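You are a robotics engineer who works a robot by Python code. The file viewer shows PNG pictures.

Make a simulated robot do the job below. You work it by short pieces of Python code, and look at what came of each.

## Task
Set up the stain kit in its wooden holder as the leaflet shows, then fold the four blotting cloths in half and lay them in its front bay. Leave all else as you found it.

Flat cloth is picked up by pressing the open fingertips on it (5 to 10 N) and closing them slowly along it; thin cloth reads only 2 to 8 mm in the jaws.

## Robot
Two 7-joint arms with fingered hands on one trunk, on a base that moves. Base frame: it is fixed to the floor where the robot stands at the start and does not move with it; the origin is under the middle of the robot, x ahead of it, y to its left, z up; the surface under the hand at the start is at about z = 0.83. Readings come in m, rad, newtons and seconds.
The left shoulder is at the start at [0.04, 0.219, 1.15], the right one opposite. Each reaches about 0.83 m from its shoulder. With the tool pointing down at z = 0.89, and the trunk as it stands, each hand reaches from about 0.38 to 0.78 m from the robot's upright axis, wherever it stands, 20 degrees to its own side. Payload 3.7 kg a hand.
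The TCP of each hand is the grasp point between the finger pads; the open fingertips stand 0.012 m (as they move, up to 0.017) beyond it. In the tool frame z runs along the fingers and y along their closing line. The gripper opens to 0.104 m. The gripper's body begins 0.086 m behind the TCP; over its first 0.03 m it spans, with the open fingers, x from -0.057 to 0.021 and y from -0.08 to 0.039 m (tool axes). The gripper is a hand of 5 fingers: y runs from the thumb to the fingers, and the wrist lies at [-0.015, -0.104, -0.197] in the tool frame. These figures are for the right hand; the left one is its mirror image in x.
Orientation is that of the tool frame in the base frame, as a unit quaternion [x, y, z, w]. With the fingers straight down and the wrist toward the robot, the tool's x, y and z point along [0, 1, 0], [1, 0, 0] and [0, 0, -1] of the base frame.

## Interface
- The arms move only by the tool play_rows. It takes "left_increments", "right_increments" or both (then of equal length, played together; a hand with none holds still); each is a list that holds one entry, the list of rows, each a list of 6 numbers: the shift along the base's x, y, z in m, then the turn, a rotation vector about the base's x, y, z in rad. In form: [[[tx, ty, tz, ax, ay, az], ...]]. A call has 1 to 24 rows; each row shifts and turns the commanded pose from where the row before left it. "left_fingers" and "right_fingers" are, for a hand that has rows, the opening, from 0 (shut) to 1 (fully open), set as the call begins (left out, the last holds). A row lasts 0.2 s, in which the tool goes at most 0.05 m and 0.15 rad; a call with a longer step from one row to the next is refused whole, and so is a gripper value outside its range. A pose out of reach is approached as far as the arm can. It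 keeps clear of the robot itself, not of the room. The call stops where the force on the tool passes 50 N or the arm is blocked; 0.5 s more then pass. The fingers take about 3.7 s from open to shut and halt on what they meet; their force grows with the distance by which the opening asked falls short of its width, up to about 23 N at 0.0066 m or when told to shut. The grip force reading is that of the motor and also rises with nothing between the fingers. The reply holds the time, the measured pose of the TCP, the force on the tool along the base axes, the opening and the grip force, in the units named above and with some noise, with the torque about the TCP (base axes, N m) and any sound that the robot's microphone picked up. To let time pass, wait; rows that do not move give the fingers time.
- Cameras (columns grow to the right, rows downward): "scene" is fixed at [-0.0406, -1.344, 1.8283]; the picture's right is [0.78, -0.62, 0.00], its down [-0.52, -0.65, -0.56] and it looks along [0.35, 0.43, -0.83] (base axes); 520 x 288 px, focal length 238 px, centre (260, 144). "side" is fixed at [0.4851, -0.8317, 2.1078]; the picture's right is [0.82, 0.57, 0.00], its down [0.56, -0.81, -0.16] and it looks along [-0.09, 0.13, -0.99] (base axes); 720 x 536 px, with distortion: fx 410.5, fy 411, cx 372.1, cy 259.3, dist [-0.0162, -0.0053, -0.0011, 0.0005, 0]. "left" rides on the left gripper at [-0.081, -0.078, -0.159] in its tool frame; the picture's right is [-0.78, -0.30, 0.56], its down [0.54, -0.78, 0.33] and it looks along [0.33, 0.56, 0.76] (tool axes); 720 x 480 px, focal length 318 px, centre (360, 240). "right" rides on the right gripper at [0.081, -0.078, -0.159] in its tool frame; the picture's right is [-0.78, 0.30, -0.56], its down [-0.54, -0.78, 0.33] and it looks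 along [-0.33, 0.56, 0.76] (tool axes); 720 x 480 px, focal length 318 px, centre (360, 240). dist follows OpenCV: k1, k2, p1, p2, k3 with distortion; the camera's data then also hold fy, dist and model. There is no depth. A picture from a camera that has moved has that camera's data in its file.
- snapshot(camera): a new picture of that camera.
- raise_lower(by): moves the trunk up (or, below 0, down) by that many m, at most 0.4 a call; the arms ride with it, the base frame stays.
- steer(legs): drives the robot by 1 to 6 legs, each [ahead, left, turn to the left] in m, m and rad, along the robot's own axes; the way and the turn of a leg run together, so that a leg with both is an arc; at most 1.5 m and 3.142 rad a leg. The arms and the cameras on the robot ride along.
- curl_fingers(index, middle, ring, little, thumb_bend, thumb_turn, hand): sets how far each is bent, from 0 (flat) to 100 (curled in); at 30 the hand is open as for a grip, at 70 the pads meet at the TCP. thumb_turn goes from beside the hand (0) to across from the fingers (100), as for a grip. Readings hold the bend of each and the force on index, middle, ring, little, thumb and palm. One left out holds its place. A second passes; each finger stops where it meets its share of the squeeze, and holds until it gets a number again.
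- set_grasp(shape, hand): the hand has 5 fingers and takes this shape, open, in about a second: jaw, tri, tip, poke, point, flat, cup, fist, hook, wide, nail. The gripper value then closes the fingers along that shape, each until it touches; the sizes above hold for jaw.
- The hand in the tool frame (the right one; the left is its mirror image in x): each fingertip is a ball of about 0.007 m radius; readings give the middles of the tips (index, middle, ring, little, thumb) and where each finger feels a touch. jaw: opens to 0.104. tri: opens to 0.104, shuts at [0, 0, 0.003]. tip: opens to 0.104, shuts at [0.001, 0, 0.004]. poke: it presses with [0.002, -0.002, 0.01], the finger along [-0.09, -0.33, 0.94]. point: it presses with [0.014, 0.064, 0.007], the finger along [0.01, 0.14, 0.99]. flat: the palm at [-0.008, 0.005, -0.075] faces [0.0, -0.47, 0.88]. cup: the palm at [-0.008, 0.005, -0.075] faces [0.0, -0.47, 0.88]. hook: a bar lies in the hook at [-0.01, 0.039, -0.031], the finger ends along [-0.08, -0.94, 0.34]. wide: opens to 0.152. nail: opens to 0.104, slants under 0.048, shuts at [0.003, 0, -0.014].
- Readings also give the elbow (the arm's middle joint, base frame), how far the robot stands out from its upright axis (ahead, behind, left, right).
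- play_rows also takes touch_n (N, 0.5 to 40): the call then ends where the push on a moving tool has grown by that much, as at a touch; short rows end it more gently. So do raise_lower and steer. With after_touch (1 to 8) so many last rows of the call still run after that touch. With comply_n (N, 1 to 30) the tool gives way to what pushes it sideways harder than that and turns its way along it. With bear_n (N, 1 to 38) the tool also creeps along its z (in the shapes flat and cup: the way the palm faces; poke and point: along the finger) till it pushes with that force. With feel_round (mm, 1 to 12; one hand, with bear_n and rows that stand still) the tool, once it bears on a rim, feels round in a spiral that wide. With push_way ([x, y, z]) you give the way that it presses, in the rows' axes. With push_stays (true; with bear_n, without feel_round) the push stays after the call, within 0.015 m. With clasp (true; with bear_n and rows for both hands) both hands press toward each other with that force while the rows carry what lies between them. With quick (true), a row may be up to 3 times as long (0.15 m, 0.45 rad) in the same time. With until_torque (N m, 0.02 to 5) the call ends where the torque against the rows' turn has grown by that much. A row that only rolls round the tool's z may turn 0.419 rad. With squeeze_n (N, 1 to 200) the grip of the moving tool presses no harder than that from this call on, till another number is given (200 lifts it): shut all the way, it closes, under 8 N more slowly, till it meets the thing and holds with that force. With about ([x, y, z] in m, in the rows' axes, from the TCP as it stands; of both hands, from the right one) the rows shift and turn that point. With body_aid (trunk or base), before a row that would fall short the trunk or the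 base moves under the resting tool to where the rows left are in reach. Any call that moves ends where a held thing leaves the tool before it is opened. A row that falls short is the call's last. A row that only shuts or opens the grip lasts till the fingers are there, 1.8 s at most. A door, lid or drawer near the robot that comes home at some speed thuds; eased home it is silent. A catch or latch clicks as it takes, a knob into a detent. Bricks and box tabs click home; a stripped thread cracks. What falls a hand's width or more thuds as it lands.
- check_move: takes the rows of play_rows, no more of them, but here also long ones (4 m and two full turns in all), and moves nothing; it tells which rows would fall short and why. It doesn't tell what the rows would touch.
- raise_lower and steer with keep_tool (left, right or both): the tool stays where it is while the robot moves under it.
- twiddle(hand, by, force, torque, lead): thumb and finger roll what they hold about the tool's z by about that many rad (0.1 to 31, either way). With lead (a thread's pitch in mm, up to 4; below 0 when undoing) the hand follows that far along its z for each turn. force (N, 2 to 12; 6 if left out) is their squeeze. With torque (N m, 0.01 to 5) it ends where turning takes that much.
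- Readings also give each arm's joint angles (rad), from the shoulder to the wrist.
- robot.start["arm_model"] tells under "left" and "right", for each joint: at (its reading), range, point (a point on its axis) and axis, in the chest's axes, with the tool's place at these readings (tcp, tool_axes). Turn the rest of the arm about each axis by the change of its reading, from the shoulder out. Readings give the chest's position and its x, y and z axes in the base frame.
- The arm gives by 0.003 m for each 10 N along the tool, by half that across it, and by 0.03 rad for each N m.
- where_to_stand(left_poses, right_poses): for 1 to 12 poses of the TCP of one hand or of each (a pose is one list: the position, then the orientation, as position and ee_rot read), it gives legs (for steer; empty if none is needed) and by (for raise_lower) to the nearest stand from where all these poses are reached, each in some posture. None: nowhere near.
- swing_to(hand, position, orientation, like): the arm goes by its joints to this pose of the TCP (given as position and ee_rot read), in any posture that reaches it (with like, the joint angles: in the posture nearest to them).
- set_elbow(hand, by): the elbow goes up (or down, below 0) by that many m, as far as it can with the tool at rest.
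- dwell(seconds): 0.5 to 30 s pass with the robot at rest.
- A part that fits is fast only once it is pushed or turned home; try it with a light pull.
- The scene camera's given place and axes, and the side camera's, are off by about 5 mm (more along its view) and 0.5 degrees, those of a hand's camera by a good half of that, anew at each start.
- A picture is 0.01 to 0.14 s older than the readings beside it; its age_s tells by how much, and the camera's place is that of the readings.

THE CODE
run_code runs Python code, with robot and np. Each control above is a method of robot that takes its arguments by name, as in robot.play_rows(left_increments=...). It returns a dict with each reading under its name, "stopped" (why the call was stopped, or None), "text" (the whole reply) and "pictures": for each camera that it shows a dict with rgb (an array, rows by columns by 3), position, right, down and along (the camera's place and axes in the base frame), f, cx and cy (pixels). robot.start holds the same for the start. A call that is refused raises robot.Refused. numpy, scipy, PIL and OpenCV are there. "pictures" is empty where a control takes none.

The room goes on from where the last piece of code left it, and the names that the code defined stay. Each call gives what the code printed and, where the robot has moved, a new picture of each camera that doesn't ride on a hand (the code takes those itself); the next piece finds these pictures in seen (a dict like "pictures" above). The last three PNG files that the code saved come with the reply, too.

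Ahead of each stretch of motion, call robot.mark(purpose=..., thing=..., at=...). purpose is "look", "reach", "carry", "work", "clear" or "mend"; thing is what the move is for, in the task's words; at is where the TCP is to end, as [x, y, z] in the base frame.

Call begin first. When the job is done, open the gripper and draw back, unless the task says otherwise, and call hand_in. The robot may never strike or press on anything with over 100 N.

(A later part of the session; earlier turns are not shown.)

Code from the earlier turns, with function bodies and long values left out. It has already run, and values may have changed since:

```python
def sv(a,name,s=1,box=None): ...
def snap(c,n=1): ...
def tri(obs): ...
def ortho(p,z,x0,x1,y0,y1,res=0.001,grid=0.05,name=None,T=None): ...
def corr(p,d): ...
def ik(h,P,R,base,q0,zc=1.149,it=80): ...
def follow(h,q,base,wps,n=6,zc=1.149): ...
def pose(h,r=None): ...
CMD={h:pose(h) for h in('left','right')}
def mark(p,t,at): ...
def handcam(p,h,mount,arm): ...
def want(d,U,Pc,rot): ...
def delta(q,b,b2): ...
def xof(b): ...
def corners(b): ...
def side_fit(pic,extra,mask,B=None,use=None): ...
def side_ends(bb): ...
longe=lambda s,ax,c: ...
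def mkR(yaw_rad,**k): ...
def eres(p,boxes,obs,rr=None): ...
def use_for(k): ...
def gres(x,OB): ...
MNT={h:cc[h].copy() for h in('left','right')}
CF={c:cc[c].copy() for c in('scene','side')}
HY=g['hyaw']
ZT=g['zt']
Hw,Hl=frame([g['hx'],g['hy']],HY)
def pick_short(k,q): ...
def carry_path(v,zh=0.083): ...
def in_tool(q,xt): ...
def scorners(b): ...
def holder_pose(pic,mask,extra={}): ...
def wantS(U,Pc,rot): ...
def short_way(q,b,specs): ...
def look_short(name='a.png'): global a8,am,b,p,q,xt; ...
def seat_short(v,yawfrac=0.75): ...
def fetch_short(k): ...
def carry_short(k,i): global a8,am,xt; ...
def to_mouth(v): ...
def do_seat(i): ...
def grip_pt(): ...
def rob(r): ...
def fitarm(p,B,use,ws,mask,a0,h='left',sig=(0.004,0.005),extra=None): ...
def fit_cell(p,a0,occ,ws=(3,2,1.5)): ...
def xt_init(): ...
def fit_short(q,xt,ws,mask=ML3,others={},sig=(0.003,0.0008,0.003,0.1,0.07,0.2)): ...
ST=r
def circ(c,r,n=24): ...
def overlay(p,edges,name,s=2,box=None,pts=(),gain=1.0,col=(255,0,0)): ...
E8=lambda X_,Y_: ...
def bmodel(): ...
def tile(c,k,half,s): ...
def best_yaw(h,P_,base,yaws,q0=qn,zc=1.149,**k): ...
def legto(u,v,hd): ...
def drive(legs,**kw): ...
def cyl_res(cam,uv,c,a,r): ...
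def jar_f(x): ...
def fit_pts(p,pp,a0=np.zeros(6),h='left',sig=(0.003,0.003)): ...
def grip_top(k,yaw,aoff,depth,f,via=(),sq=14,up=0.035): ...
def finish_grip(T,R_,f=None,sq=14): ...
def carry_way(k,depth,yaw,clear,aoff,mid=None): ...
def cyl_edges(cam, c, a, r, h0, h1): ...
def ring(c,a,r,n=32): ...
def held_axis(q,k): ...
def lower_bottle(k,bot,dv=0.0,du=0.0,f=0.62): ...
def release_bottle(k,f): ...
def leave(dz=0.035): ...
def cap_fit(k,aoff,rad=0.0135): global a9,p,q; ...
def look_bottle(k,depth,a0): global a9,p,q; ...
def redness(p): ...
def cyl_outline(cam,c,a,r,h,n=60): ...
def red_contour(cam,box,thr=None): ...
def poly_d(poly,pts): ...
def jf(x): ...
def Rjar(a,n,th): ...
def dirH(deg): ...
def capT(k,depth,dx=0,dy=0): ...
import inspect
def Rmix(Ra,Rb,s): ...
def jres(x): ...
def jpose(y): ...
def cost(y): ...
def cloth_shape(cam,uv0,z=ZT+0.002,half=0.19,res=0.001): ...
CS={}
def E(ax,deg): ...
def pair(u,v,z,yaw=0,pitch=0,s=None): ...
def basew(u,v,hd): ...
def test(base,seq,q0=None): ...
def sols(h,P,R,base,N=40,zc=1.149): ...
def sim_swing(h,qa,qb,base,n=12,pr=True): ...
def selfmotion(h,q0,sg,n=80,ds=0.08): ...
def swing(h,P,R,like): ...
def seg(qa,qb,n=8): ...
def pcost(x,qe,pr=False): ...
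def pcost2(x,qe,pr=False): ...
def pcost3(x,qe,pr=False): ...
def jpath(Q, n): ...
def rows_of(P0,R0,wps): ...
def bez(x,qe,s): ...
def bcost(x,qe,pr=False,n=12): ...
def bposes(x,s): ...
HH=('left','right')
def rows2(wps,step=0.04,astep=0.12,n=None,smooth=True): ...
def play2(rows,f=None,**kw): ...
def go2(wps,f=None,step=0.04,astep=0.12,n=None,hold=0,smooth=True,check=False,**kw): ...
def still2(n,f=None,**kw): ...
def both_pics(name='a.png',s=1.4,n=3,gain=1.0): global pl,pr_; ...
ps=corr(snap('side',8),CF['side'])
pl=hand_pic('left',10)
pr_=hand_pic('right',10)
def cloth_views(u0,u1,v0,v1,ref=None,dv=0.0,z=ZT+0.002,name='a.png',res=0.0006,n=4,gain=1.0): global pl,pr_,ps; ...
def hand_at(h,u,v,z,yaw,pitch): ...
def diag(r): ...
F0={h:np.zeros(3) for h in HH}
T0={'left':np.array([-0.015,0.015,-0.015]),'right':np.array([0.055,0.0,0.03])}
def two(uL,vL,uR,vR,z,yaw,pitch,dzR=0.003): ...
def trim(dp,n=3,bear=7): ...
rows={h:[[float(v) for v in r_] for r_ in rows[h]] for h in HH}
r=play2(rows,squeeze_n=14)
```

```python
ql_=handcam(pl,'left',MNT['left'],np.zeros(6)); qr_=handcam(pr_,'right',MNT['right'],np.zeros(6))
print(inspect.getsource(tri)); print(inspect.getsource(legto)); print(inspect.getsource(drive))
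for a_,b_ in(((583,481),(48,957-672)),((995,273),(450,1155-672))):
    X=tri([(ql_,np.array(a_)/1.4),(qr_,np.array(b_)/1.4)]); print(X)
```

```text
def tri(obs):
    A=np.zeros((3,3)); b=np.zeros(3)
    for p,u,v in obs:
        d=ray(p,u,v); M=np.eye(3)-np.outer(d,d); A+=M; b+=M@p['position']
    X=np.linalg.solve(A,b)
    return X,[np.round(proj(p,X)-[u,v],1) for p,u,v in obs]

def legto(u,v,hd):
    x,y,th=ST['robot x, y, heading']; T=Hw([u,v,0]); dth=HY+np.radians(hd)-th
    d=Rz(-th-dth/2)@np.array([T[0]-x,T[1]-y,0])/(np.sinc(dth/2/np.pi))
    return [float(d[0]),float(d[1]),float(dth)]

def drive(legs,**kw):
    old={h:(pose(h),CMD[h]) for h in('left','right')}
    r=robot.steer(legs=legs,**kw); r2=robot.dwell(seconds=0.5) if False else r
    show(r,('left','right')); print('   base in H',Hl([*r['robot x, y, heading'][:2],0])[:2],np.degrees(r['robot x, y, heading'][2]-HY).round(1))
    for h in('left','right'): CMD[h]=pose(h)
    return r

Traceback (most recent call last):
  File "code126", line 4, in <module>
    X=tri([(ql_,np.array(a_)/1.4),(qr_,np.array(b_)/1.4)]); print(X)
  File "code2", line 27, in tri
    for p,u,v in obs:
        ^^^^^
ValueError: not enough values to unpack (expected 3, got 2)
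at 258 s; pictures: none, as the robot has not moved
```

```python
def test2(base,seq):
    for h in HH:
        qq=ik(h,*seq[0][1][h],base,np.array(ST[h+'_joint angles']))[0]
        out=follow(h,qq,base,[(k,w[h]) for k,w in seq],n=4)
        print(h,' | '.join('%s e%.3f m%.2f q4 %.2f elz %.2f'%(o[0],o[2],o[3],o[1][3],o[4][2]-ZT) for o in out))
for b in[(-0.60,0.15,0),(-0.62,0.17,0),(-0.60,0.10,0),(-0.60,0.0,0)]:
    print(b); test2(basew(*b),[('carry',pair(0.075,0,0.18,0,15)),('touch',pair(0.08,0,0.12,0,20)),('laid',pair(-0.01,0,0.024,0,35)),('front',pair(-0.135,0,0.024,0,25)),('up',pair(-0.15,0,0.1,0,15)),('white',pair(-0.065,0.358,0.1,0,0)),('wp',pair(-0.065,0.358,0.01,0,0)),('wl',pair(-0.065,0.358,0.19,0,0))])
```

```text
(-0.6, 0.15, 0)
left carry e0.000 m0.44 q4 1.08 elz 0.31 | touch e0.000 m0.45 q4 1.11 elz 0.26 | laid e0.000 m0.51 q4 1.48 elz 0.15 | front e0.000 m0.47 q4 1.89 elz 0.09 | up e0.000 m0.20 q4 2.00 elz 0.11 | white e0.000 m0.27 q4 1.80 elz 0.21 | wp e0.000 m0.72 q4 1.72 elz 0.19 | wl e0.000 m0.58 q4 1.79 elz 0.27
right carry e0.000 m1.02 q4 1.42 elz 0.29 | touch e0.000 m1.07 q4 1.44 elz 0.25 | laid e0.000 m0.73 q4 1.78 elz 0.16 | front e0.000 m0.30 q4 2.21 elz 0.21 | up e0.000 m0.18 q4 2.34 elz 0.25 | white e0.000 m0.26 q4 1.40 elz 0.23 | wp e0.000 m0.40 q4 1.31 elz 0.21 | wl e0.000 m0.41 q4 1.39 elz 0.33
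(-0.62, 0.17, 0)
left carry e0.000 m0.33 q4 0.87 elz 0.31 | touch e0.000 m0.34 q4 0.90 elz 0.27 | laid e0.000 m0.41 q4 1.35 elz 0.16 | front e0.000 m0.50 q4 1.78 elz 0.11 | up e0.000 m0.25 q4 1.89 elz 0.13 | white e0.000 m0.32 q4 1.74 elz 0.22 | wp e0.000 m0.79 q4 1.66 elz 0.19 | wl e0.000 m0.60 q4 1.73 elz 0.27
right carry e0.000 m1.07 q4 1.29 elz 0.29 | touch e0.000 m1.11 q4 1.31 elz 0.25 | laid e0.000 m0.82 q4 1.69 elz 0.16 | front e0.000 m0.38 q4 2.13 elz 0.21 | up e0.000 m0.27 q4 2.25 elz 0.25 | white e0.000 m0.33 q4 1.37 elz 0.23 | wp e0.000 m0.43 q4 1.29 elz 0.20 | wl e0.000 m0.44 q4 1.36 elz 0.33
(-0.6, 0.1, 0)
left carry e0.000 m0.59 q4 1.22 elz 0.30 | touch e0.000 m0.60 q4 1.25 elz 0.26 | laid e0.000 m0.65 q4 1.60 elz 0.14 | front e0.000 m0.50 q4 2.01 elz 0.10 | up e0.000 m0.22 q4 2.13 elz 0.11 | white e0.000 m0.33 q4 1.73 elz 0.23 | wp e0.000 m0.80 q4 1.65 elz 0.21 | wl e0.000 m0.63 q4 1.72 elz 0.27
right carry e0.000 m0.97 q4 1.44 elz 0.29 | touch e0.000 m1.01 q4 1.46 elz 0.25 | laid e0.000 m0.71 q4 1.80 elz 0.16 | front e0.000 m0.28 q4 2.23 elz 0.18 | up e0.000 m0.15 q4 2.36 elz 0.21 | white e0.000 m0.23 q4 1.21 elz 0.25 | wp e0.000 m0.23 q4 1.12 elz 0.22 | wl e0.000 m0.24 q4 1.20 elz 0.34
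(-0.6, 0.0, 0)
left carry e0.000 m0.85 q4 1.39 elz 0.29 | touch e0.000 m0.86 q4 1.41 elz 0.25 | laid e0.000 m0.76 q4 1.76 elz 0.14 | front e0.000 m0.33 q4 2.18 elz 0.12 | up e0.000 m0.21 q4 2.30 elz 0.16 | white e0.000 m0.26 q4 1.50 elz 0.27 | wp e0.000 m1.03 q4 1.42 elz 0.24 | wl e0.000 m0.73 q4 1.49 elz 0.29
right carry e0.000 m0.86 q4 1.39 elz 0.29 | touch e0.000 m0.87 q4 1.42 elz 0.25 | laid e0.000 m0.75 q4 1.76 elz 0.14 | front e0.000 m0.33 q4 2.19 elz 0.12 | up e0.000 m0.20 q4 2.31 elz 0.16 | white e0.103 m0.02 q4 0.68 elz 0.29 | wp e0.129 m0.02 q4 0.57 elz 0.24 | wl e0.111 m0.02 q4 0.66 elz 0.36
at 258 s; pictures: none, as the robot has not moved
```

```python
for a_,b_ in(((583,481),(48,957-672)),((995,273),(450,1155-672))):
    X,e=tri([(ql_,a_[0]/1.4,a_[1]/1.4),(qr_,b_[0]/1.4,b_[1]/1.4)]); print((Hl(X)-[0,0,ZT]).round(4),e)
psn=corr(snap('scene',8),CF['scene']); sv(np.clip(psn['rgb']*1.3,0,255),'b.png',9,(225,165,345,288))
print(legto(-0.61,0.15,0))
```

```text
[ 0.0075 -0.4716  0.0591] [array([0.5, 1. ]), array([ 1., -1.])]
[-0.0085 -0.7068  0.0639] [array([-1.7, -2.1]), array([-1.1,  1.7])]
[-0.12461788403495568, 0.4693660416616064, 0.26429323738973265]
at 259 s; pictures: b.png
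```

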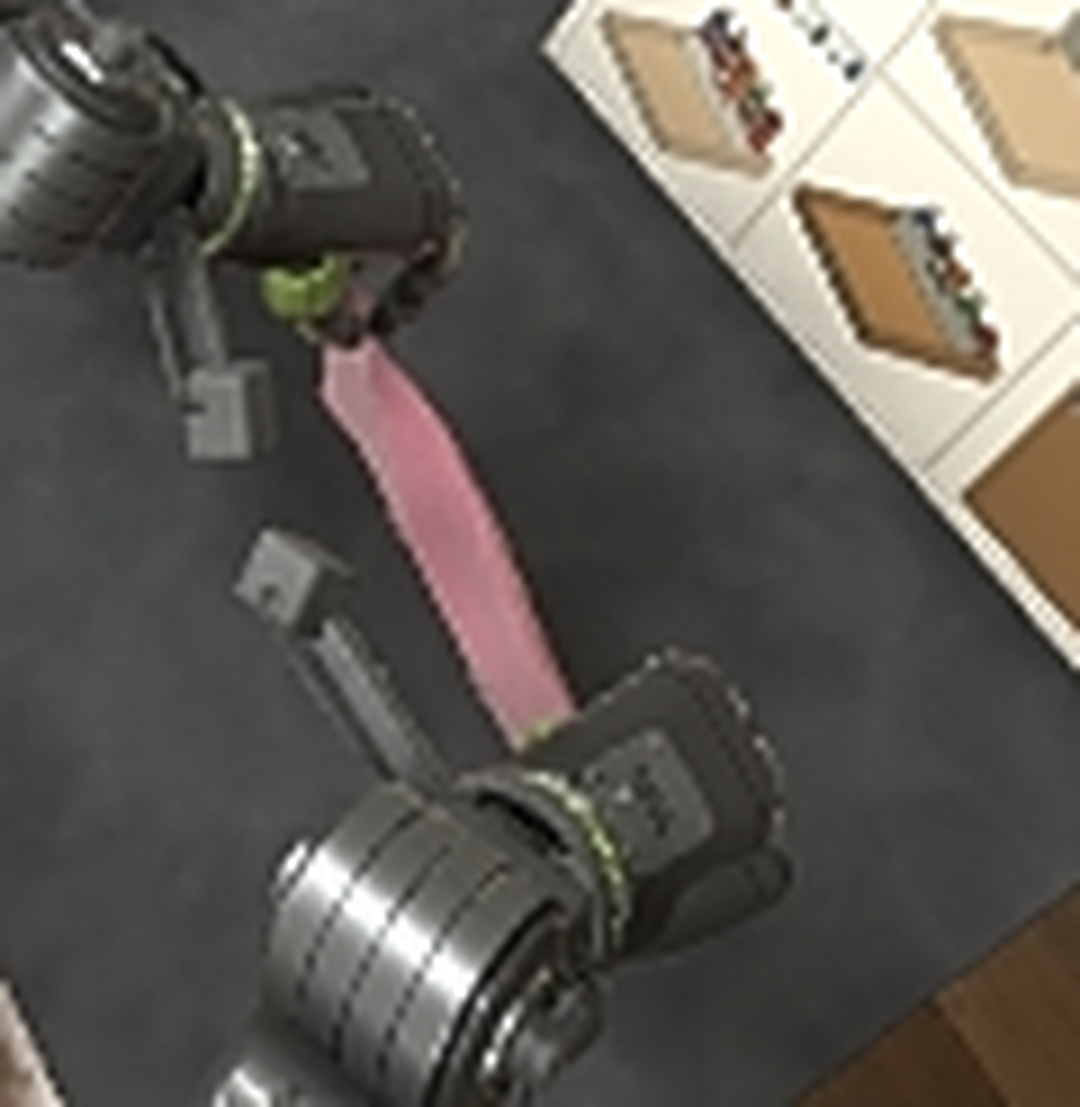

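```python
def line_now():
    a_,b_=Hl(CMD['left'][0]),Hl(CMD['right'][0]); d=a_-b_
    return (a_+b_)/2-[0,0,ZT],np.degrees(np.arctan2(-d[0],d[1])),np.linalg.norm(d[:2])/2
c_,y_,s_=line_now(); print(c_,y_,s_)
def baseH(): 
    b=ST['robot x, y, heading']; return Hl([b[0],b[1],0])[:2],np.degrees(b[2]-HY)
def pair_rel(fwd,lat,z,pitch,s,yaw=0):
    bH,hd=baseH(); c=bH+E('z',hd)[:2,:2]@[fwd,lat]; return pair(c[0],c[1],z,hd+yaw,pitch,s)
SP=s_+0.001
W=[pair_rel(0.645,-0.14,0.2,8,SP)]
t=robot.check_move(**{h+'_increments':[rows2(W)[h]] for h in HH})['text']; print(t)
assert t.startswith('every')
mark('carry','pink blotting cloth',pair(-0.045,0,0.03,0,25,SP)['left'][0])
r=go2(W,step=0.02,astep=0.05)
if not r['stopped']:
    r=drive([legto(-0.61,0.145,0)])
    print(line_now())
    both_pics(n=1)
```

```text
[ 0.006  -0.5819  0.1728] -6.27382203144691 0.09467462701273241
every row is in reach
left fingertips at the last pose, as now bent (base frame): [[0.224, -1.17, 1.017], [0.218, -1.147, 1.077], [0.221, -1.129, 1.082], [0.225, -1.118, 1.084], [0.214, -1.162, 1.016]]
right fingertips at the last pose, as now bent (base frame): [[0.158, -1.342, 1.019], [0.132, -1.348, 1.077], [0.123, -1.363, 1.081], [0.117, -1.374, 1.085], [0.145, -1.338, 1.02]]
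t 261.2 stopped: None base [-0.3538, -0.8687, -0.404] chest z 1.1474
left [ 0.2206 -1.1628  1.0195] H [ 0.0613 -0.5415  1.0195] rpy [ -4.7  -7.8 -23.9] F [-0.1, 0.0, -0.1] T [-0.02, -0.01, 0.01] w 0.0052 gf 14.1 ff [0.1, 0.1, 0.1, 0.0, 0.0, 0.0] q [ 1.58  0.12 -1.4   1.2   0.86 -1.29  1.14]
right [ 0.1456 -1.3394  1.0196] H [ 0.0116 -0.7269  1.0196] rpy [  5.   -7.8 -22. ] F [0.2, 0.1, -0.1] T [0.01, 0.01, -0.01] w 0.0118 gf 14.1 ff [0.0, 0.0, 0.0, 0.0, 0.0, 0.1] q [ 1.47  0.79 -1.24  1.48  1.05 -1.15  0.71]
  | left joints allow a turn about the tool's z of: [1.396, -1.047] | right joints allow a turn about the tool's z of: [1.92, -1.396]
t 264.6 stopped: None base [-0.3508, -0.3948, -0.145] chest z 1.1473
left [ 0.2825 -0.5278  1.0194] H [0.0341 0.0959 1.0194] rpy [-4.7 -7.8 -8.8] F [0.1, 0.1, -0.1] T [-0.01, 0.02, -0.01] w 0.0052 gf 13.4 ff [0.0, 0.1, 0.0, 0.0, 0.0, 0.0] q [ 1.58  0.12 -1.4   1.2   0.86 -1.29  1.14]
right [ 0.2554 -0.7178  1.02  ] H [ 0.0338 -0.096   1.02  ] rpy [ 4.9 -7.8 -6.9] F [0.0, -0.2, -0.1] T [0.04, -0.01, 0.02] w 0.0118 gf 14.5 ff [0.1, 0.0, 0.0, 0.0, 0.0, 0.1] q [ 1.47  0.79 -1.24  1.48  1.05 -1.15  0.71]
   base in H [-0.6115  0.1394] -0.3
(array([ 0.0339, -0.0001,  0.2   ]), np.float64(-0.11282870454604527), np.float64(0.09596146361951757))
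at 265 s; pictures: scene, side, a.png
```

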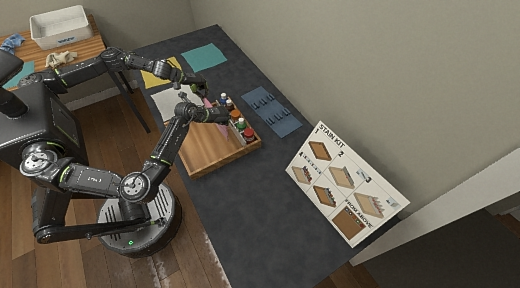

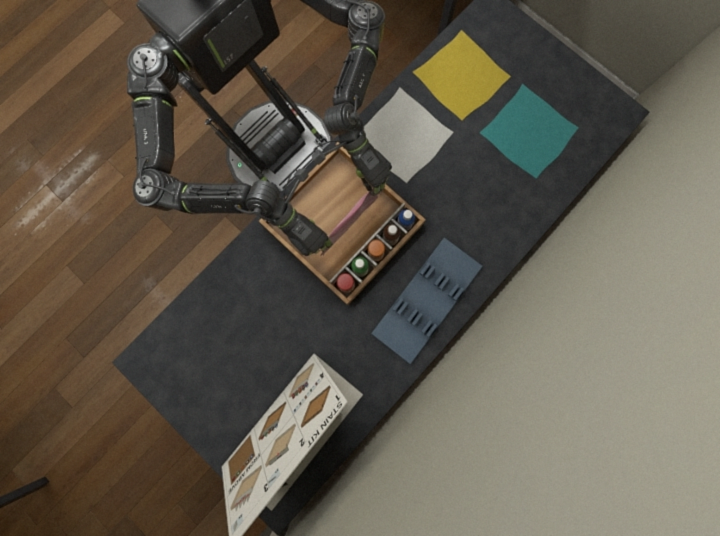

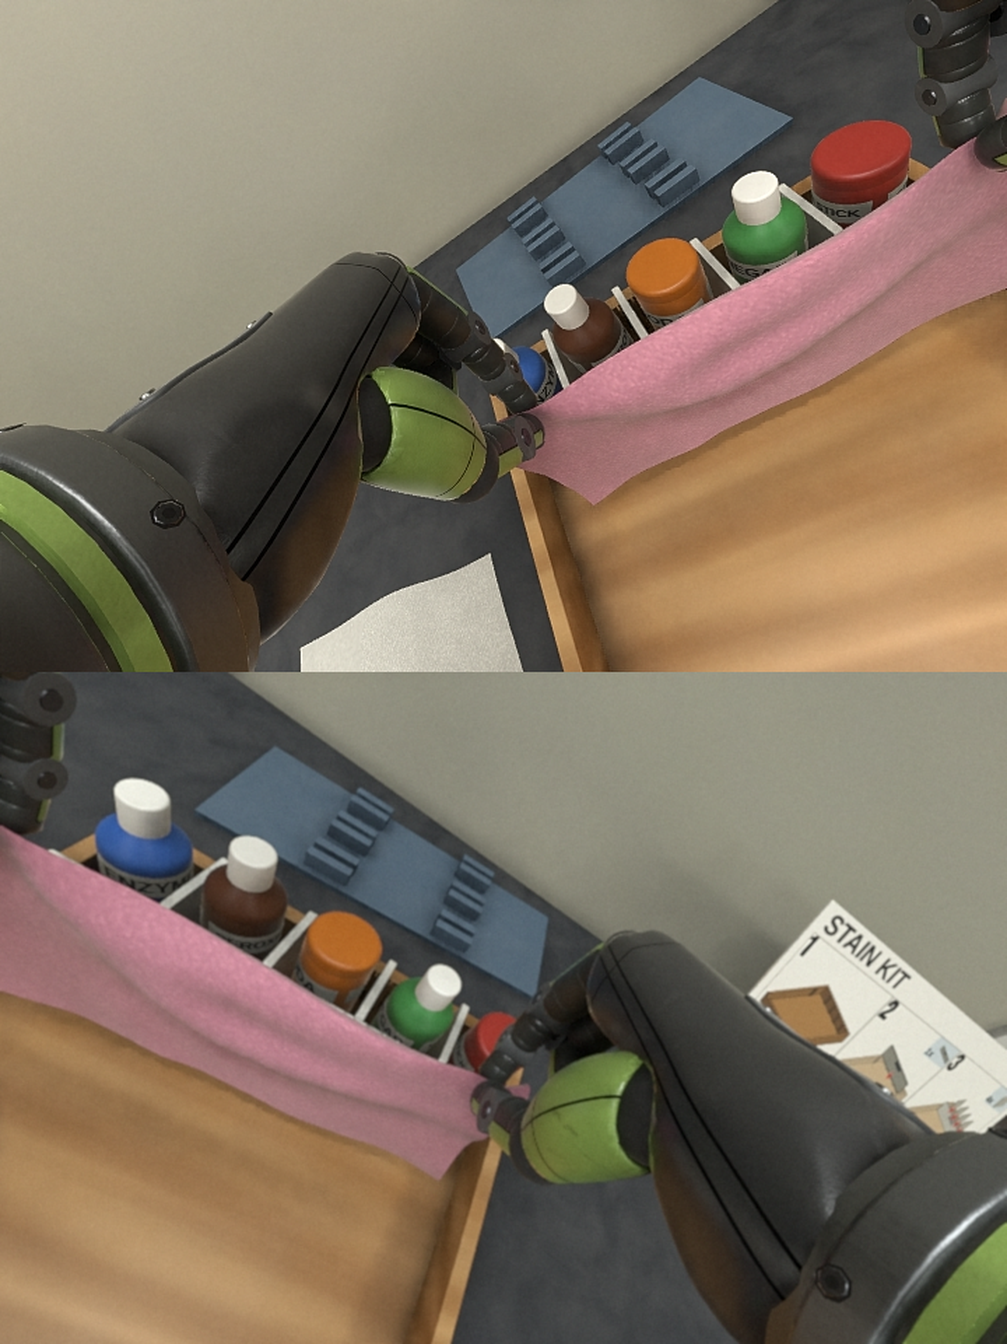

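```python
def lay_way(u0,base,s,v=0.0,pe=25,trav=0.127):
    b=base-0.009
    pts=[(u0-0.012,0.178,10),(u0,0.148+b,12),(u0-0.022,0.124+b,15),(u0-0.055,0.095+b,19),(u0-0.095,0.057+b,23),(u0-trav,0.030+b,pe)]
    return [pair(u,v,z,0,p_,s) for u,z,p_ in pts]
W=lay_way(0.083,0.009,SP)
t=robot.check_move(**{h+'_increments':[rows2(W,0.018)[h]] for h in HH})['text']; print(t)
assert t.startswith('every')
r=go2(W,step=0.018); diag(r)
cloth_views(-0.2,0.2,-0.2,0.2,None,z=ZT+0.012,res=0.0008,n=1); sv(np.vstack([pl['rgb'],pr_['rgb']]),'c.png',1.4)
```

```text
every row is in reach
left fingertips at the last pose, as now bent (base frame): [[0.211, -0.523, 0.85], [0.182, -0.5, 0.902], [0.179, -0.482, 0.905], [0.179, -0.469, 0.908], [0.199, -0.518, 0.845]]
right fingertips at the last pose, as now bent (base frame): [[0.191, -0.706, 0.852], [0.151, -0.716, 0.901], [0.145, -0.733, 0.905], [0.141, -0.745, 0.908], [0.178, -0.705, 0.849]]
t 268.6 stopped: None base [-0.3508, -0.3947, -0.145] chest z 1.1476
left [ 0.206  -0.5172  0.8501] H [-0.0431  0.0957  0.8501] rpy [ -4.8 -24.9  -9. ] F [0.1, 0.1, -0.1] T [-0.03, 0.01, -0.02] w 0.0052 gf 14.2 ff [0.1, 0.0, 0.1, 0.1, 0.0, 0.0] q [ 1.21  0.24 -1.66  1.63  0.1  -1.31  1.69]
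right [ 0.1773 -0.7062  0.849 ] H [-0.0452 -0.0954  0.849 ] rpy [  4.4 -25.   -6.8] F [0.3, -0.4, 0.1] T [0.06, 0.05, 0.06] w 0.0092 gf 13.8 ff [0.0, 0.0, 0.0, 0.0, 0.0, 0.0] q [ 0.85  1.   -1.22  1.9   0.11 -0.81  1.34]
  | left joints allow a turn about the tool's z of: [3.491, -2.094] | right joints allow a turn about the tool's z of: [2.269, -0.698]
   left z 0.0304 Fy,Fz [0.  0.1] mean [0.  0.1] Tx -0.01 index [0.0052 0.0024] thumb [-0.008  0.002] w 0.0052 gf 14.2 ff [0.1 0. ]
   right z 0.0293 Fy,Fz [0.4 0. ] mean [0.4 0. ] Tx 0.05 index [0.0111 0.0033] thumb [-0.0025  0.0011] w 0.0092 gf 13.8 ff [0. 0.]
at 269 s; pictures: scene, side, a.png, c.png
```

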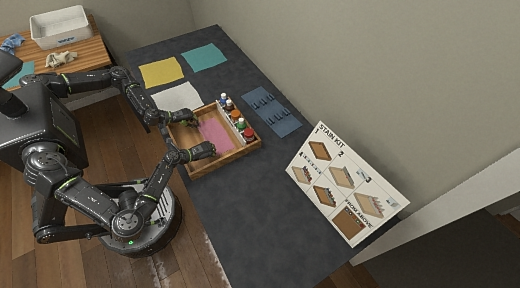

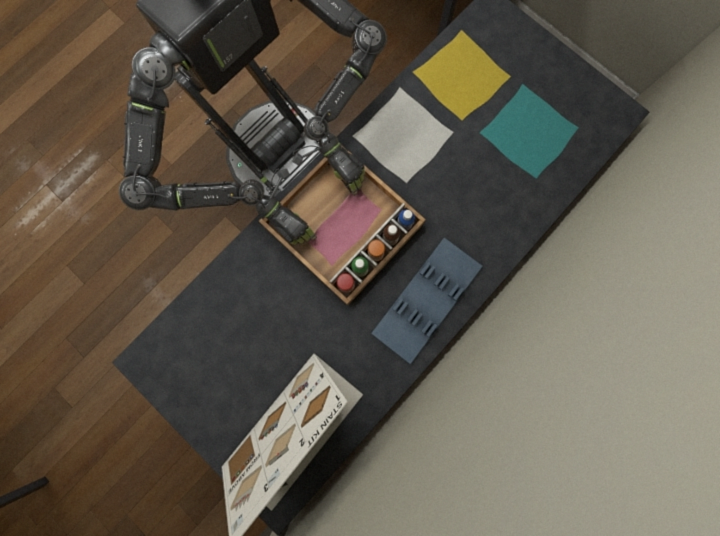

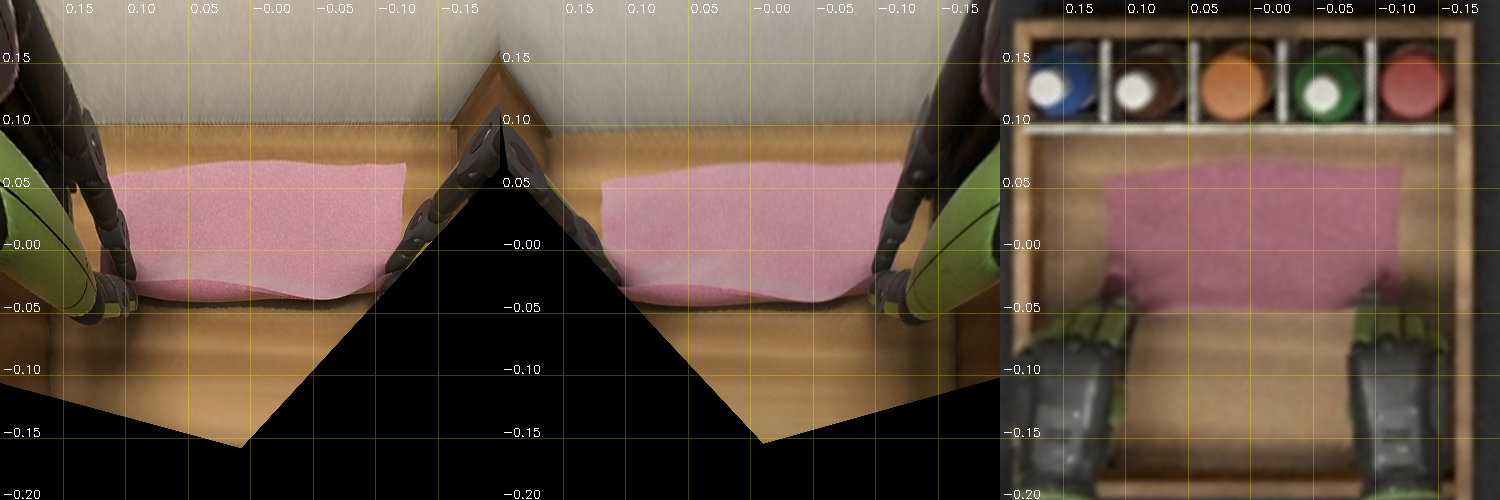

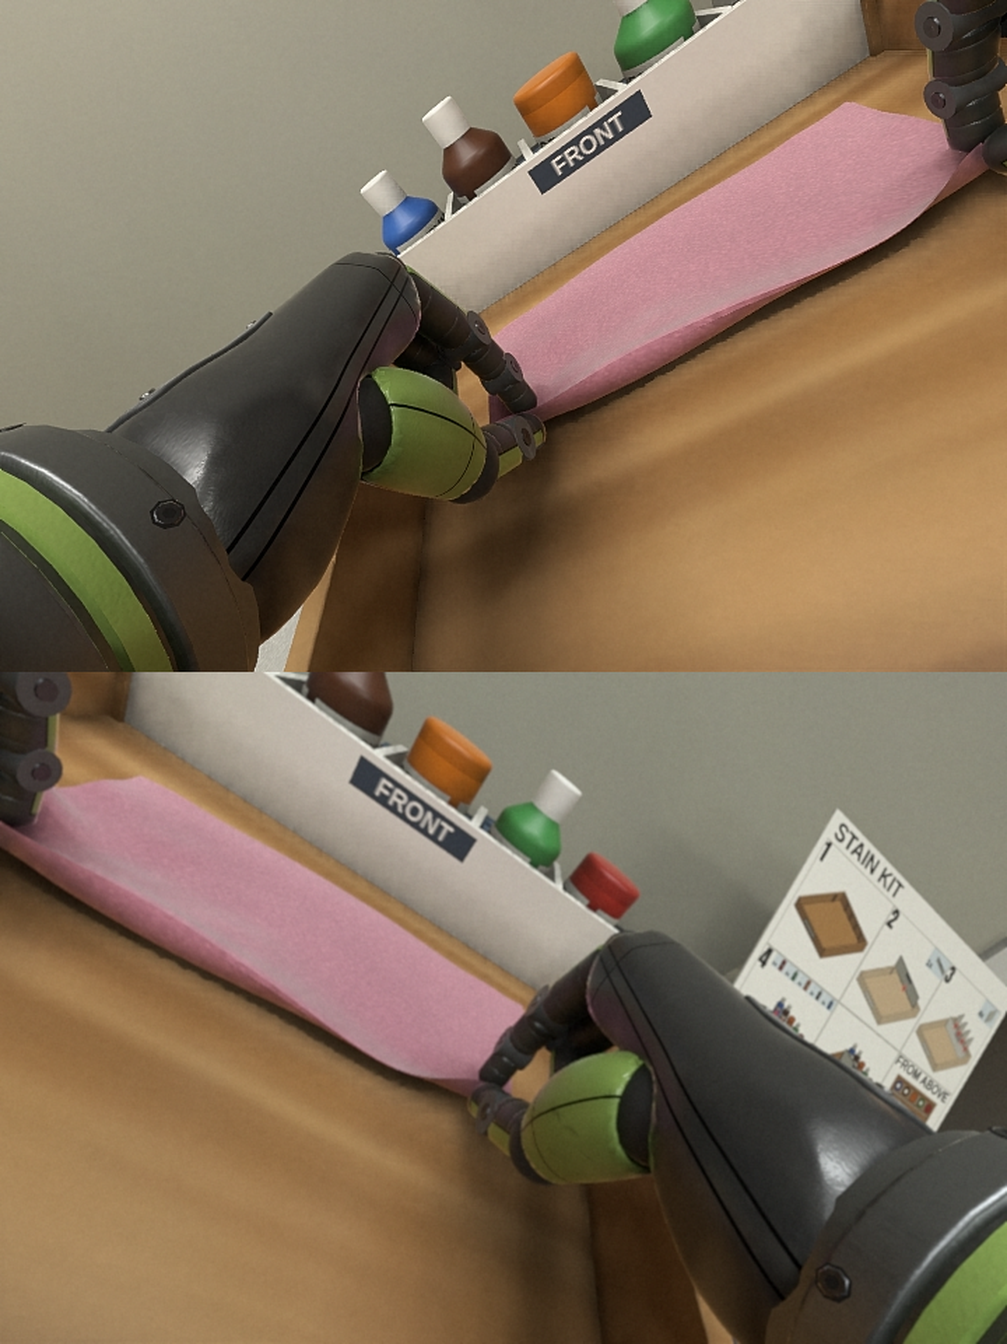

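```python
def release2(u,z,s,v=0.0,f=0.41):
    return go2([pair(u-0.008,v,z+0.007,0,25,s)],f=f,n=6,smooth=False)
HS=0.095
mark('clear','pink blotting cloth',pair(-0.07,0,0.08,0,20,SP)['left'][0])
r=release2(-0.044,0.030,SP); diag(r)
both_pics('c.png',n=1)
WC=(-0.065,0.358,0.2)
W=[pair(-0.07,0,0.06,0,23,SP),pair(-0.075,0.04,0.105,0,16),pair(-0.068,0.27,0.11,0,3),pair(WC[0],WC[1],0.065,WC[2],0)]
t=robot.check_move(**{h+'_increments':[rows2(W)[h]] for h in HH})['text']; print(t)
```

```text
t 271.0 stopped: None base [-0.3508, -0.3947, -0.145] chest z 1.1475
left [ 0.1986 -0.5158  0.857 ] H [-0.0506  0.0961  0.857 ] rpy [ -4.8 -24.9  -9. ] F [-0.1, 0.1, -0.1] T [-0.02, -0.01, -0.01] w 0.0429 gf 0.3 ff [0.1, 0.1, 0.0, 0.1, 0.0, 0.0] q [ 1.23  0.25 -1.67  1.67  0.11 -1.34  1.7 ]
right [ 0.1704 -0.7051  0.8562] H [-0.0522 -0.0953  0.8562] rpy [  4.4 -25.   -6.8] F [0.1, -0.4, -0.2] T [0.06, -0.01, 0.03] w 0.0433 gf 0.1 ff [0.0, 0.0, 0.1, 0.0, 0.1, 0.1] q [ 0.85  1.02 -1.21  1.94  0.12 -0.83  1.34]
  | left joints allow a turn about the tool's z of: [3.665, -2.094] | right joints allow a turn about the tool's z of: [2.269, -0.698]
   left z 0.0373 Fy,Fz [-0.1  0. ] mean [-0.1  0. ] Tx -0.03 index [0.0281 0.0043] thumb [-0.0286  0.0034] w 0.0429 gf 0.3 ff [0.1 0. ]
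   right z 0.0365 Fy,Fz [0.  0.2] mean [0.  0.2] Tx -0.01 index [0.0281 0.0046] thumb [-0.0303  0.0035] w 0.0433 gf 0.1 ff [0.  0.1]
every row is in reach
left fingertips at the last pose, as now bent (base frame): [[0.262, -0.165, 0.881], [0.232, -0.147, 0.931], [0.232, -0.13, 0.938], [0.233, -0.118, 0.943], [0.206, -0.156, 0.882]]
right fingertips at the last pose, as now bent (base frame): [[0.236, -0.352, 0.881], [0.203, -0.36, 0.931], [0.197, -0.377, 0.938], [0.195, -0.39, 0.943], [0.178, -0.345, 0.882]]
at 271 s; pictures: scene, side, c.png
```

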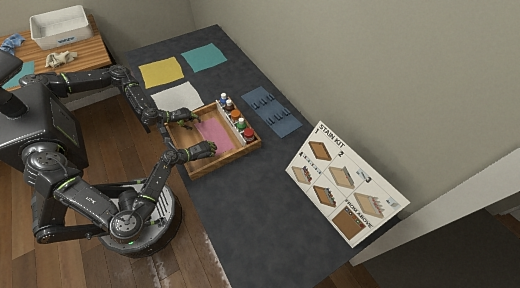

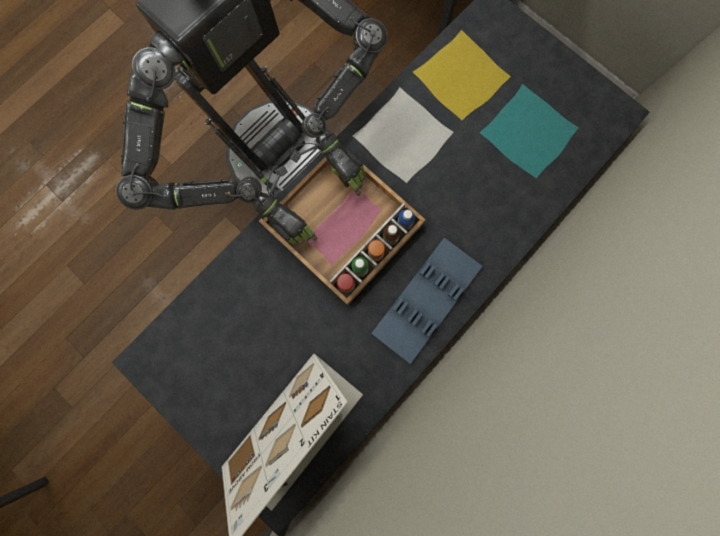

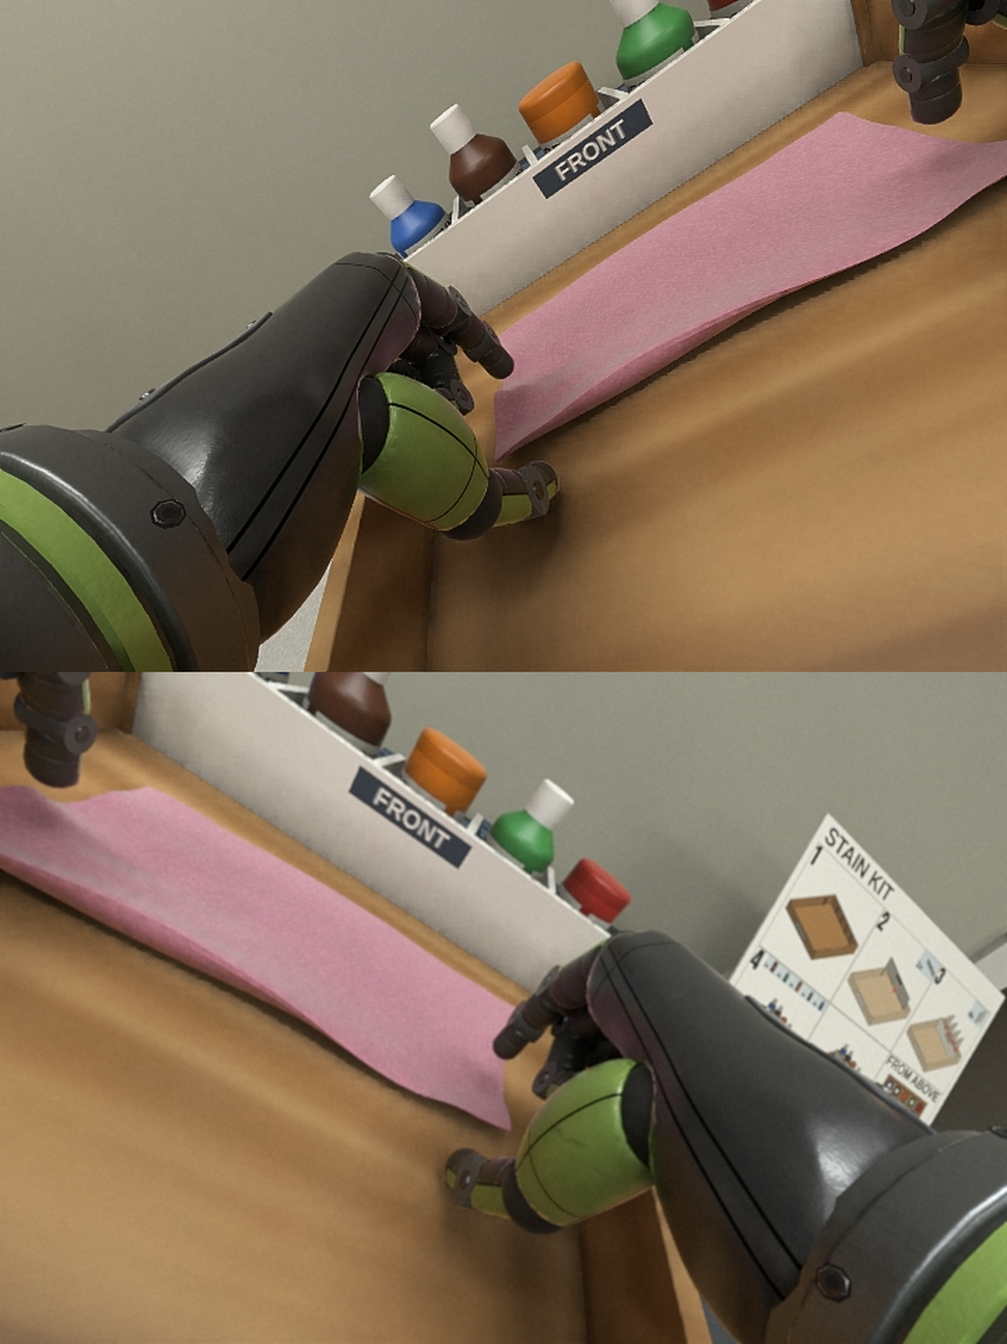

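```python
mark('reach','white blotting cloth',pair(WC[0],WC[1],0.011,WC[2],0)['left'][0])
r=go2(W,hold=1); diag(r)
cloth_views(-0.23,0.1,0.195,0.525,CS['white']['P'],0.0,res=0.0006,n=3)
ortho(ps,ZT+0.012,-0.2,0.2,-0.2,0.2,0.0005,0.05,'b.png',T=Hw);
```

```text
t 274.7 stopped: None base [-0.3508, -0.3947, -0.145] chest z 1.1464
left [ 0.2343 -0.1598  0.8847] H [-0.0648  0.4536  0.8847] rpy [-5.  -0.2 -8.8] F [-0.1, 0.3, -0.5] T [-0.06, -0.03, -0.02] w 0.0425 gf 0.0 ff [0.0, 0.1, 0.0, 0.1, 0.0, 0.0] q [ 1.35  1.13 -1.5   1.76  1.07 -0.91  0.79]
right [ 0.2081 -0.3486  0.8849] H [-0.0645  0.263   0.8849] rpy [ 5.  -0.1 -7. ] F [0.1, -0.1, -0.1] T [0.03, 0.01, 0.01] w 0.0429 gf 0.1 ff [0.0, 0.0, 0.1, 0.0, 0.0, 0.1] q [ 1.26 -0.03 -1.37  1.32  0.61 -1.43  1.32]
  | left joints allow a turn about the tool's z of: [2.094, -2.793] | right joints allow a turn about the tool's z of: [0.873, -1.92]
   left z 0.065 Fy,Fz [-0.1  0.5] mean [-0.1  0.5] Tx -0.05 index [0.0281 0.0043] thumb [-0.0286  0.0034] w 0.0425 gf 0.0 ff [0. 0.]
   right z 0.0652 Fy,Fz [0.1 0.1] mean [0.1 0.1] Tx 0.01 index [0.0281 0.0046] thumb [-0.0295  0.0034] w 0.0429 gf 0.1 ff [0. 0.]
at 275 s; pictures: scene, side, a.png, b.png
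```

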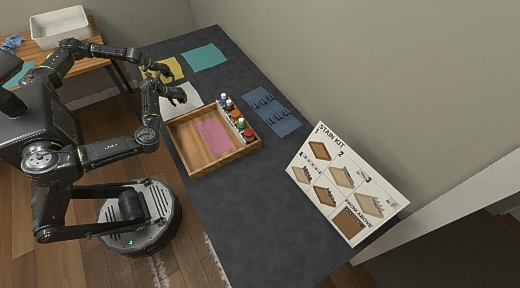

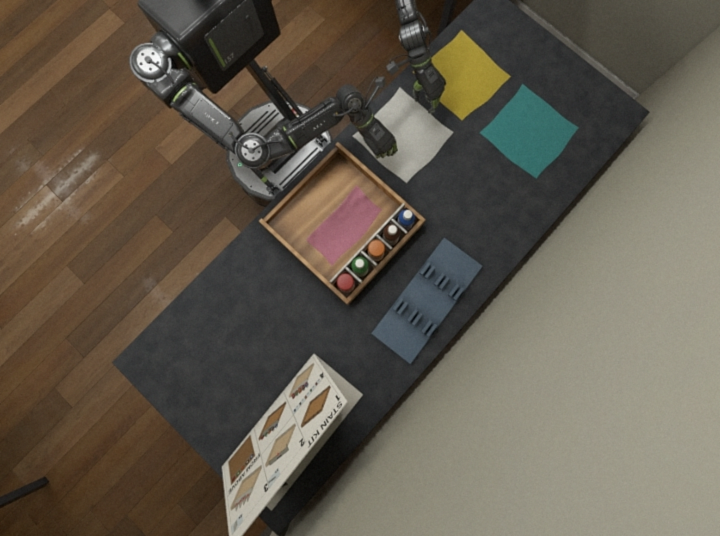

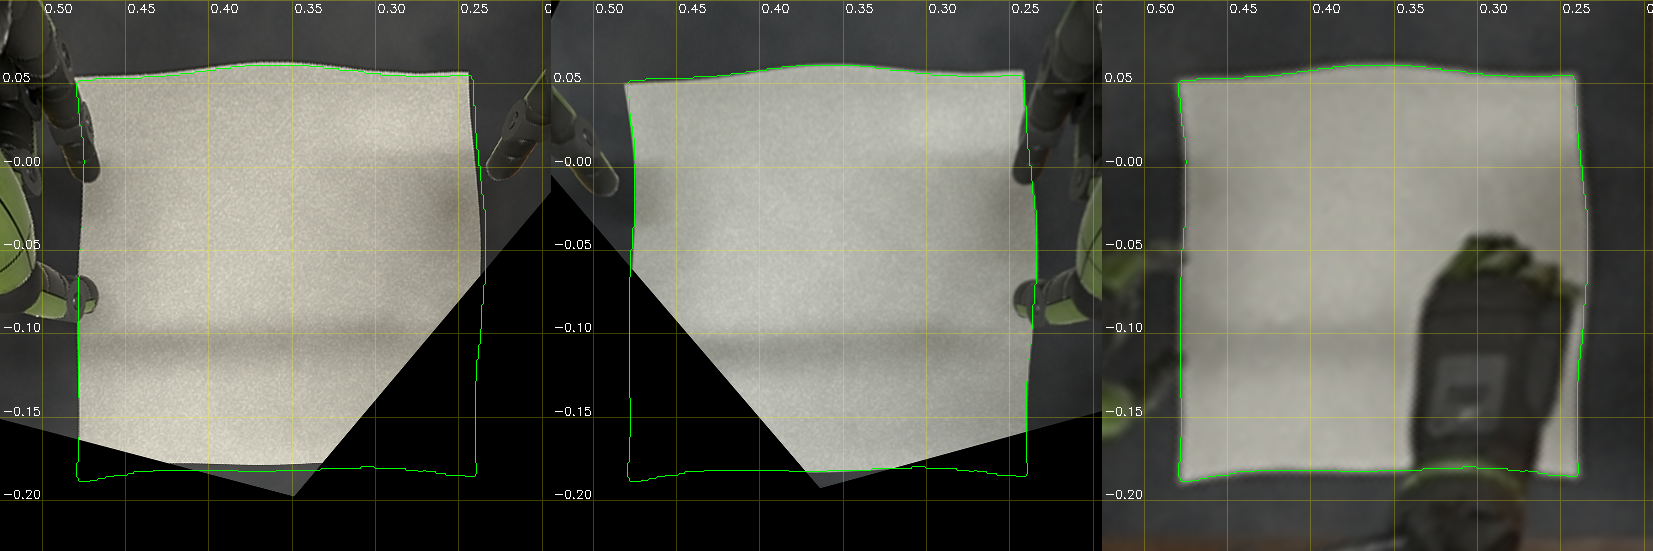

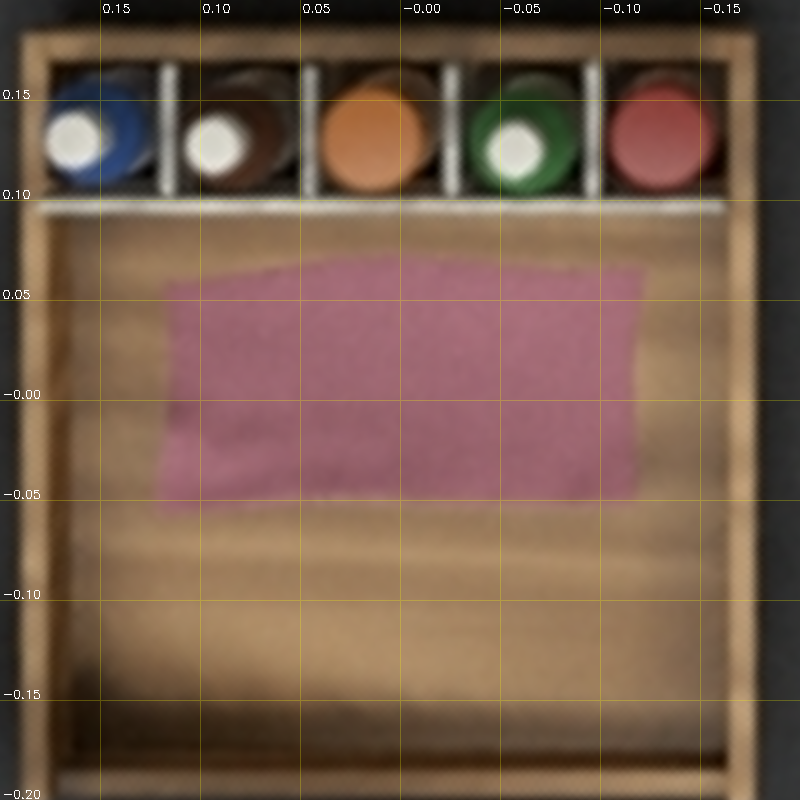

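```python
def press_pinch(uL,vL,uR,vR,yaw,thing,zL=0.017,zR=0.019):
    W=[{'left':hand_at('left',uL,vL,zL,yaw,0.15),'right':hand_at('right',uR,vR,zR,yaw,-0.1)}]
    r=go2(W,step=0.02)
    for h in HH: F0[h]=np.array(r[h+'_wrist_force'])*[1,1,0]
    r=still2(5,bear_n=7); diag(r)
    if min(r[h+'_wrist_force'][2] for h in HH)<4: r=still2(3,bear_n=7); diag(r)
    mark('work',thing,CMD['left'][0]); rows={}
    for h in HH:
        R_=pose(h)[1]; tx=(R_.T@(np.array(r[h+'_wrist_torque'])-T0[h]))[0]; dp=float(np.clip(-tx/0.22,-0.9,0.9)); print(h,'trim',round(dp,2))
        ax=R_[:,0].copy(); ax[2]=0; ax/=np.linalg.norm(ax)
        rows[h]=[[0.0,0.0,0.0]+[float(v) for v in -ax*np.radians(dp)]]+[[0.0]*6]*9
    r=play2(rows,f=0.0,bear_n=8,squeeze_n=200); diag(r)
    for h in HH: CMD[h]=pose(h)
    return r
T0={h:np.array(ST[h+'_wrist_torque'])*0.5+T0[h]*0.5 for h in HH}
r=press_pinch(-0.0635,0.452,-0.064,0.261,0.2,'white blotting cloth')
cloth_views(-0.23,0.1,0.195,0.525,CS['white']['P'],0.0,res=0.0006,n=1); sv(np.vstack([pl['rgb'],pr_['rgb']]),'c.png',1.4)
```

```text
t 276.0 stopped: None base [-0.3508, -0.3947, -0.145] chest z 1.1483
left [ 0.2362 -0.1612  0.8364] H [-0.0628  0.4525  0.8364] rpy [-5.  -0.2 -8.8] F [0.1, 0.7, 0.4] T [-0.08, 0.05, -0.05] w 0.0425 gf 0.1 ff [0.0, 0.0, 0.1, 0.1, 0.1, 0.0] q [ 1.26  1.1  -1.53  1.7   0.98 -0.8   0.84]
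right [ 0.209  -0.3511  0.8388] H [-0.0633  0.2606  0.8388] rpy [ 4.9 -0.  -6.9] F [0.0, -0.4, -0.2] T [0.07, -0.01, 0.03] w 0.0429 gf 0.1 ff [0.0, 0.1, 0.1, 0.0, 0.0, 0.0] q [ 1.27 -0.02 -1.53  1.27  0.65 -1.29  1.41]
  | left joints allow a turn about the tool's z of: [1.92, -2.793] | right joints allow a turn about the tool's z of: [0.873, -1.745]
t 277.5 stopped: None base [-0.3508, -0.3947, -0.145] chest z 1.1484
left [ 0.2361 -0.1623  0.8302] H [-0.0627  0.4514  0.8302] rpy [-4.9 -0.2 -8.8] F [-0.7, 1.5, 6.6] T [-0.03, 0.07, -0.06] w 0.0437 gf 0.1 ff [0.0, 0.0, 0.0, 0.0, 0.0, 0.1] q [ 1.24  1.09 -1.53  1.68  0.97 -0.79  0.84]
right [ 0.2092 -0.3504  0.8331] H [-0.0632  0.2614  0.8331] rpy [ 5.  -0.3 -6.9] F [-1.3, -2.4, 7.9] T [-0.04, -0.16, -0.05] w 0.0411 gf 0.0 ff [0.4, 0.1, 0.0, 0.0, 0.0, 0.0] q [ 1.25 -0.03 -1.53  1.25  0.63 -1.27  1.41]
  | left joints allow a turn about the tool's z of: [1.92, -2.793] | right joints allow a turn about the tool's z of: [0.698, -1.745]
   left z 0.0105 Fy,Fz [-0.9 -6.6] mean [-0.4 -3.6] Tx 0.08 index [0.0281 0.0043] thumb [-0.0301  0.0033] w 0.0437 gf 0.1 ff [0. 0.]
   right z 0.0134 Fy,Fz [-1.  -8.1] mean [-0.  -4.2] Tx -0.18 index [0.0281 0.0046] thumb [-0.0294  0.0034] w 0.0411 gf 0.0 ff [0.4 0. ]
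left trim -0.37
right trim 0.81
t 279.1 stopped: stopped in row 6 (left hand): the held thing left the tool; the commanded pose is now the measured one base [-0.3507, -0.3947, -0.145] chest z 1.1485
left [ 0.2367 -0.1648  0.8295] H [-0.0618  0.449   0.8295] rpy [-5.4  0.1 -9. ] F [1.6, -1.6, 6.6] T [-0.01, 0.06, -0.03] w 0.0141 gf 0.1 ff [0.0, 0.0, 0.1, 0.0, 0.0, 0.1] q [ 1.24  1.08 -1.53  1.68  0.98 -0.79  0.84]
right [ 0.2094 -0.3498  0.8328] H [-0.063   0.262   0.8328] rpy [ 5.2 -0.8 -7. ] F [2.6, 1.0, 5.7] T [0.04, 0.02, 0.01] w 0.0111 gf 0.0 ff [0.2, 0.0, 0.0, 0.0, 0.1, 0.0] q [ 1.25 -0.03 -1.54  1.26  0.62 -1.27  1.42]
  | left joints allow a turn about the tool's z of: [1.92, -2.618] | right joints allow a turn about the tool's z of: [0.873, -1.745] | stopped in row 6 (left hand): the held thing left the tool; the commanded pose is now the measured one
   left z 0.0098 Fy,Fz [ 1.8 -6.4] mean [-0.4 -6.7] Tx 0.07 index [0.0089 0.0025] thumb [-0.0159  0.0023] w 0.0141 gf 0.1 ff [0. 0.]
   right z 0.0131 Fy,Fz [ 2.5 -5.5] mean [-1.3 -6.9] Tx 0.01 index [0.0075 0.0036] thumb [-0.0195  0.0036] w 0.0111 gf 0.0 ff [0.2 0.1]
at 279 s; pictures: scene, side, a.png, c.png
```

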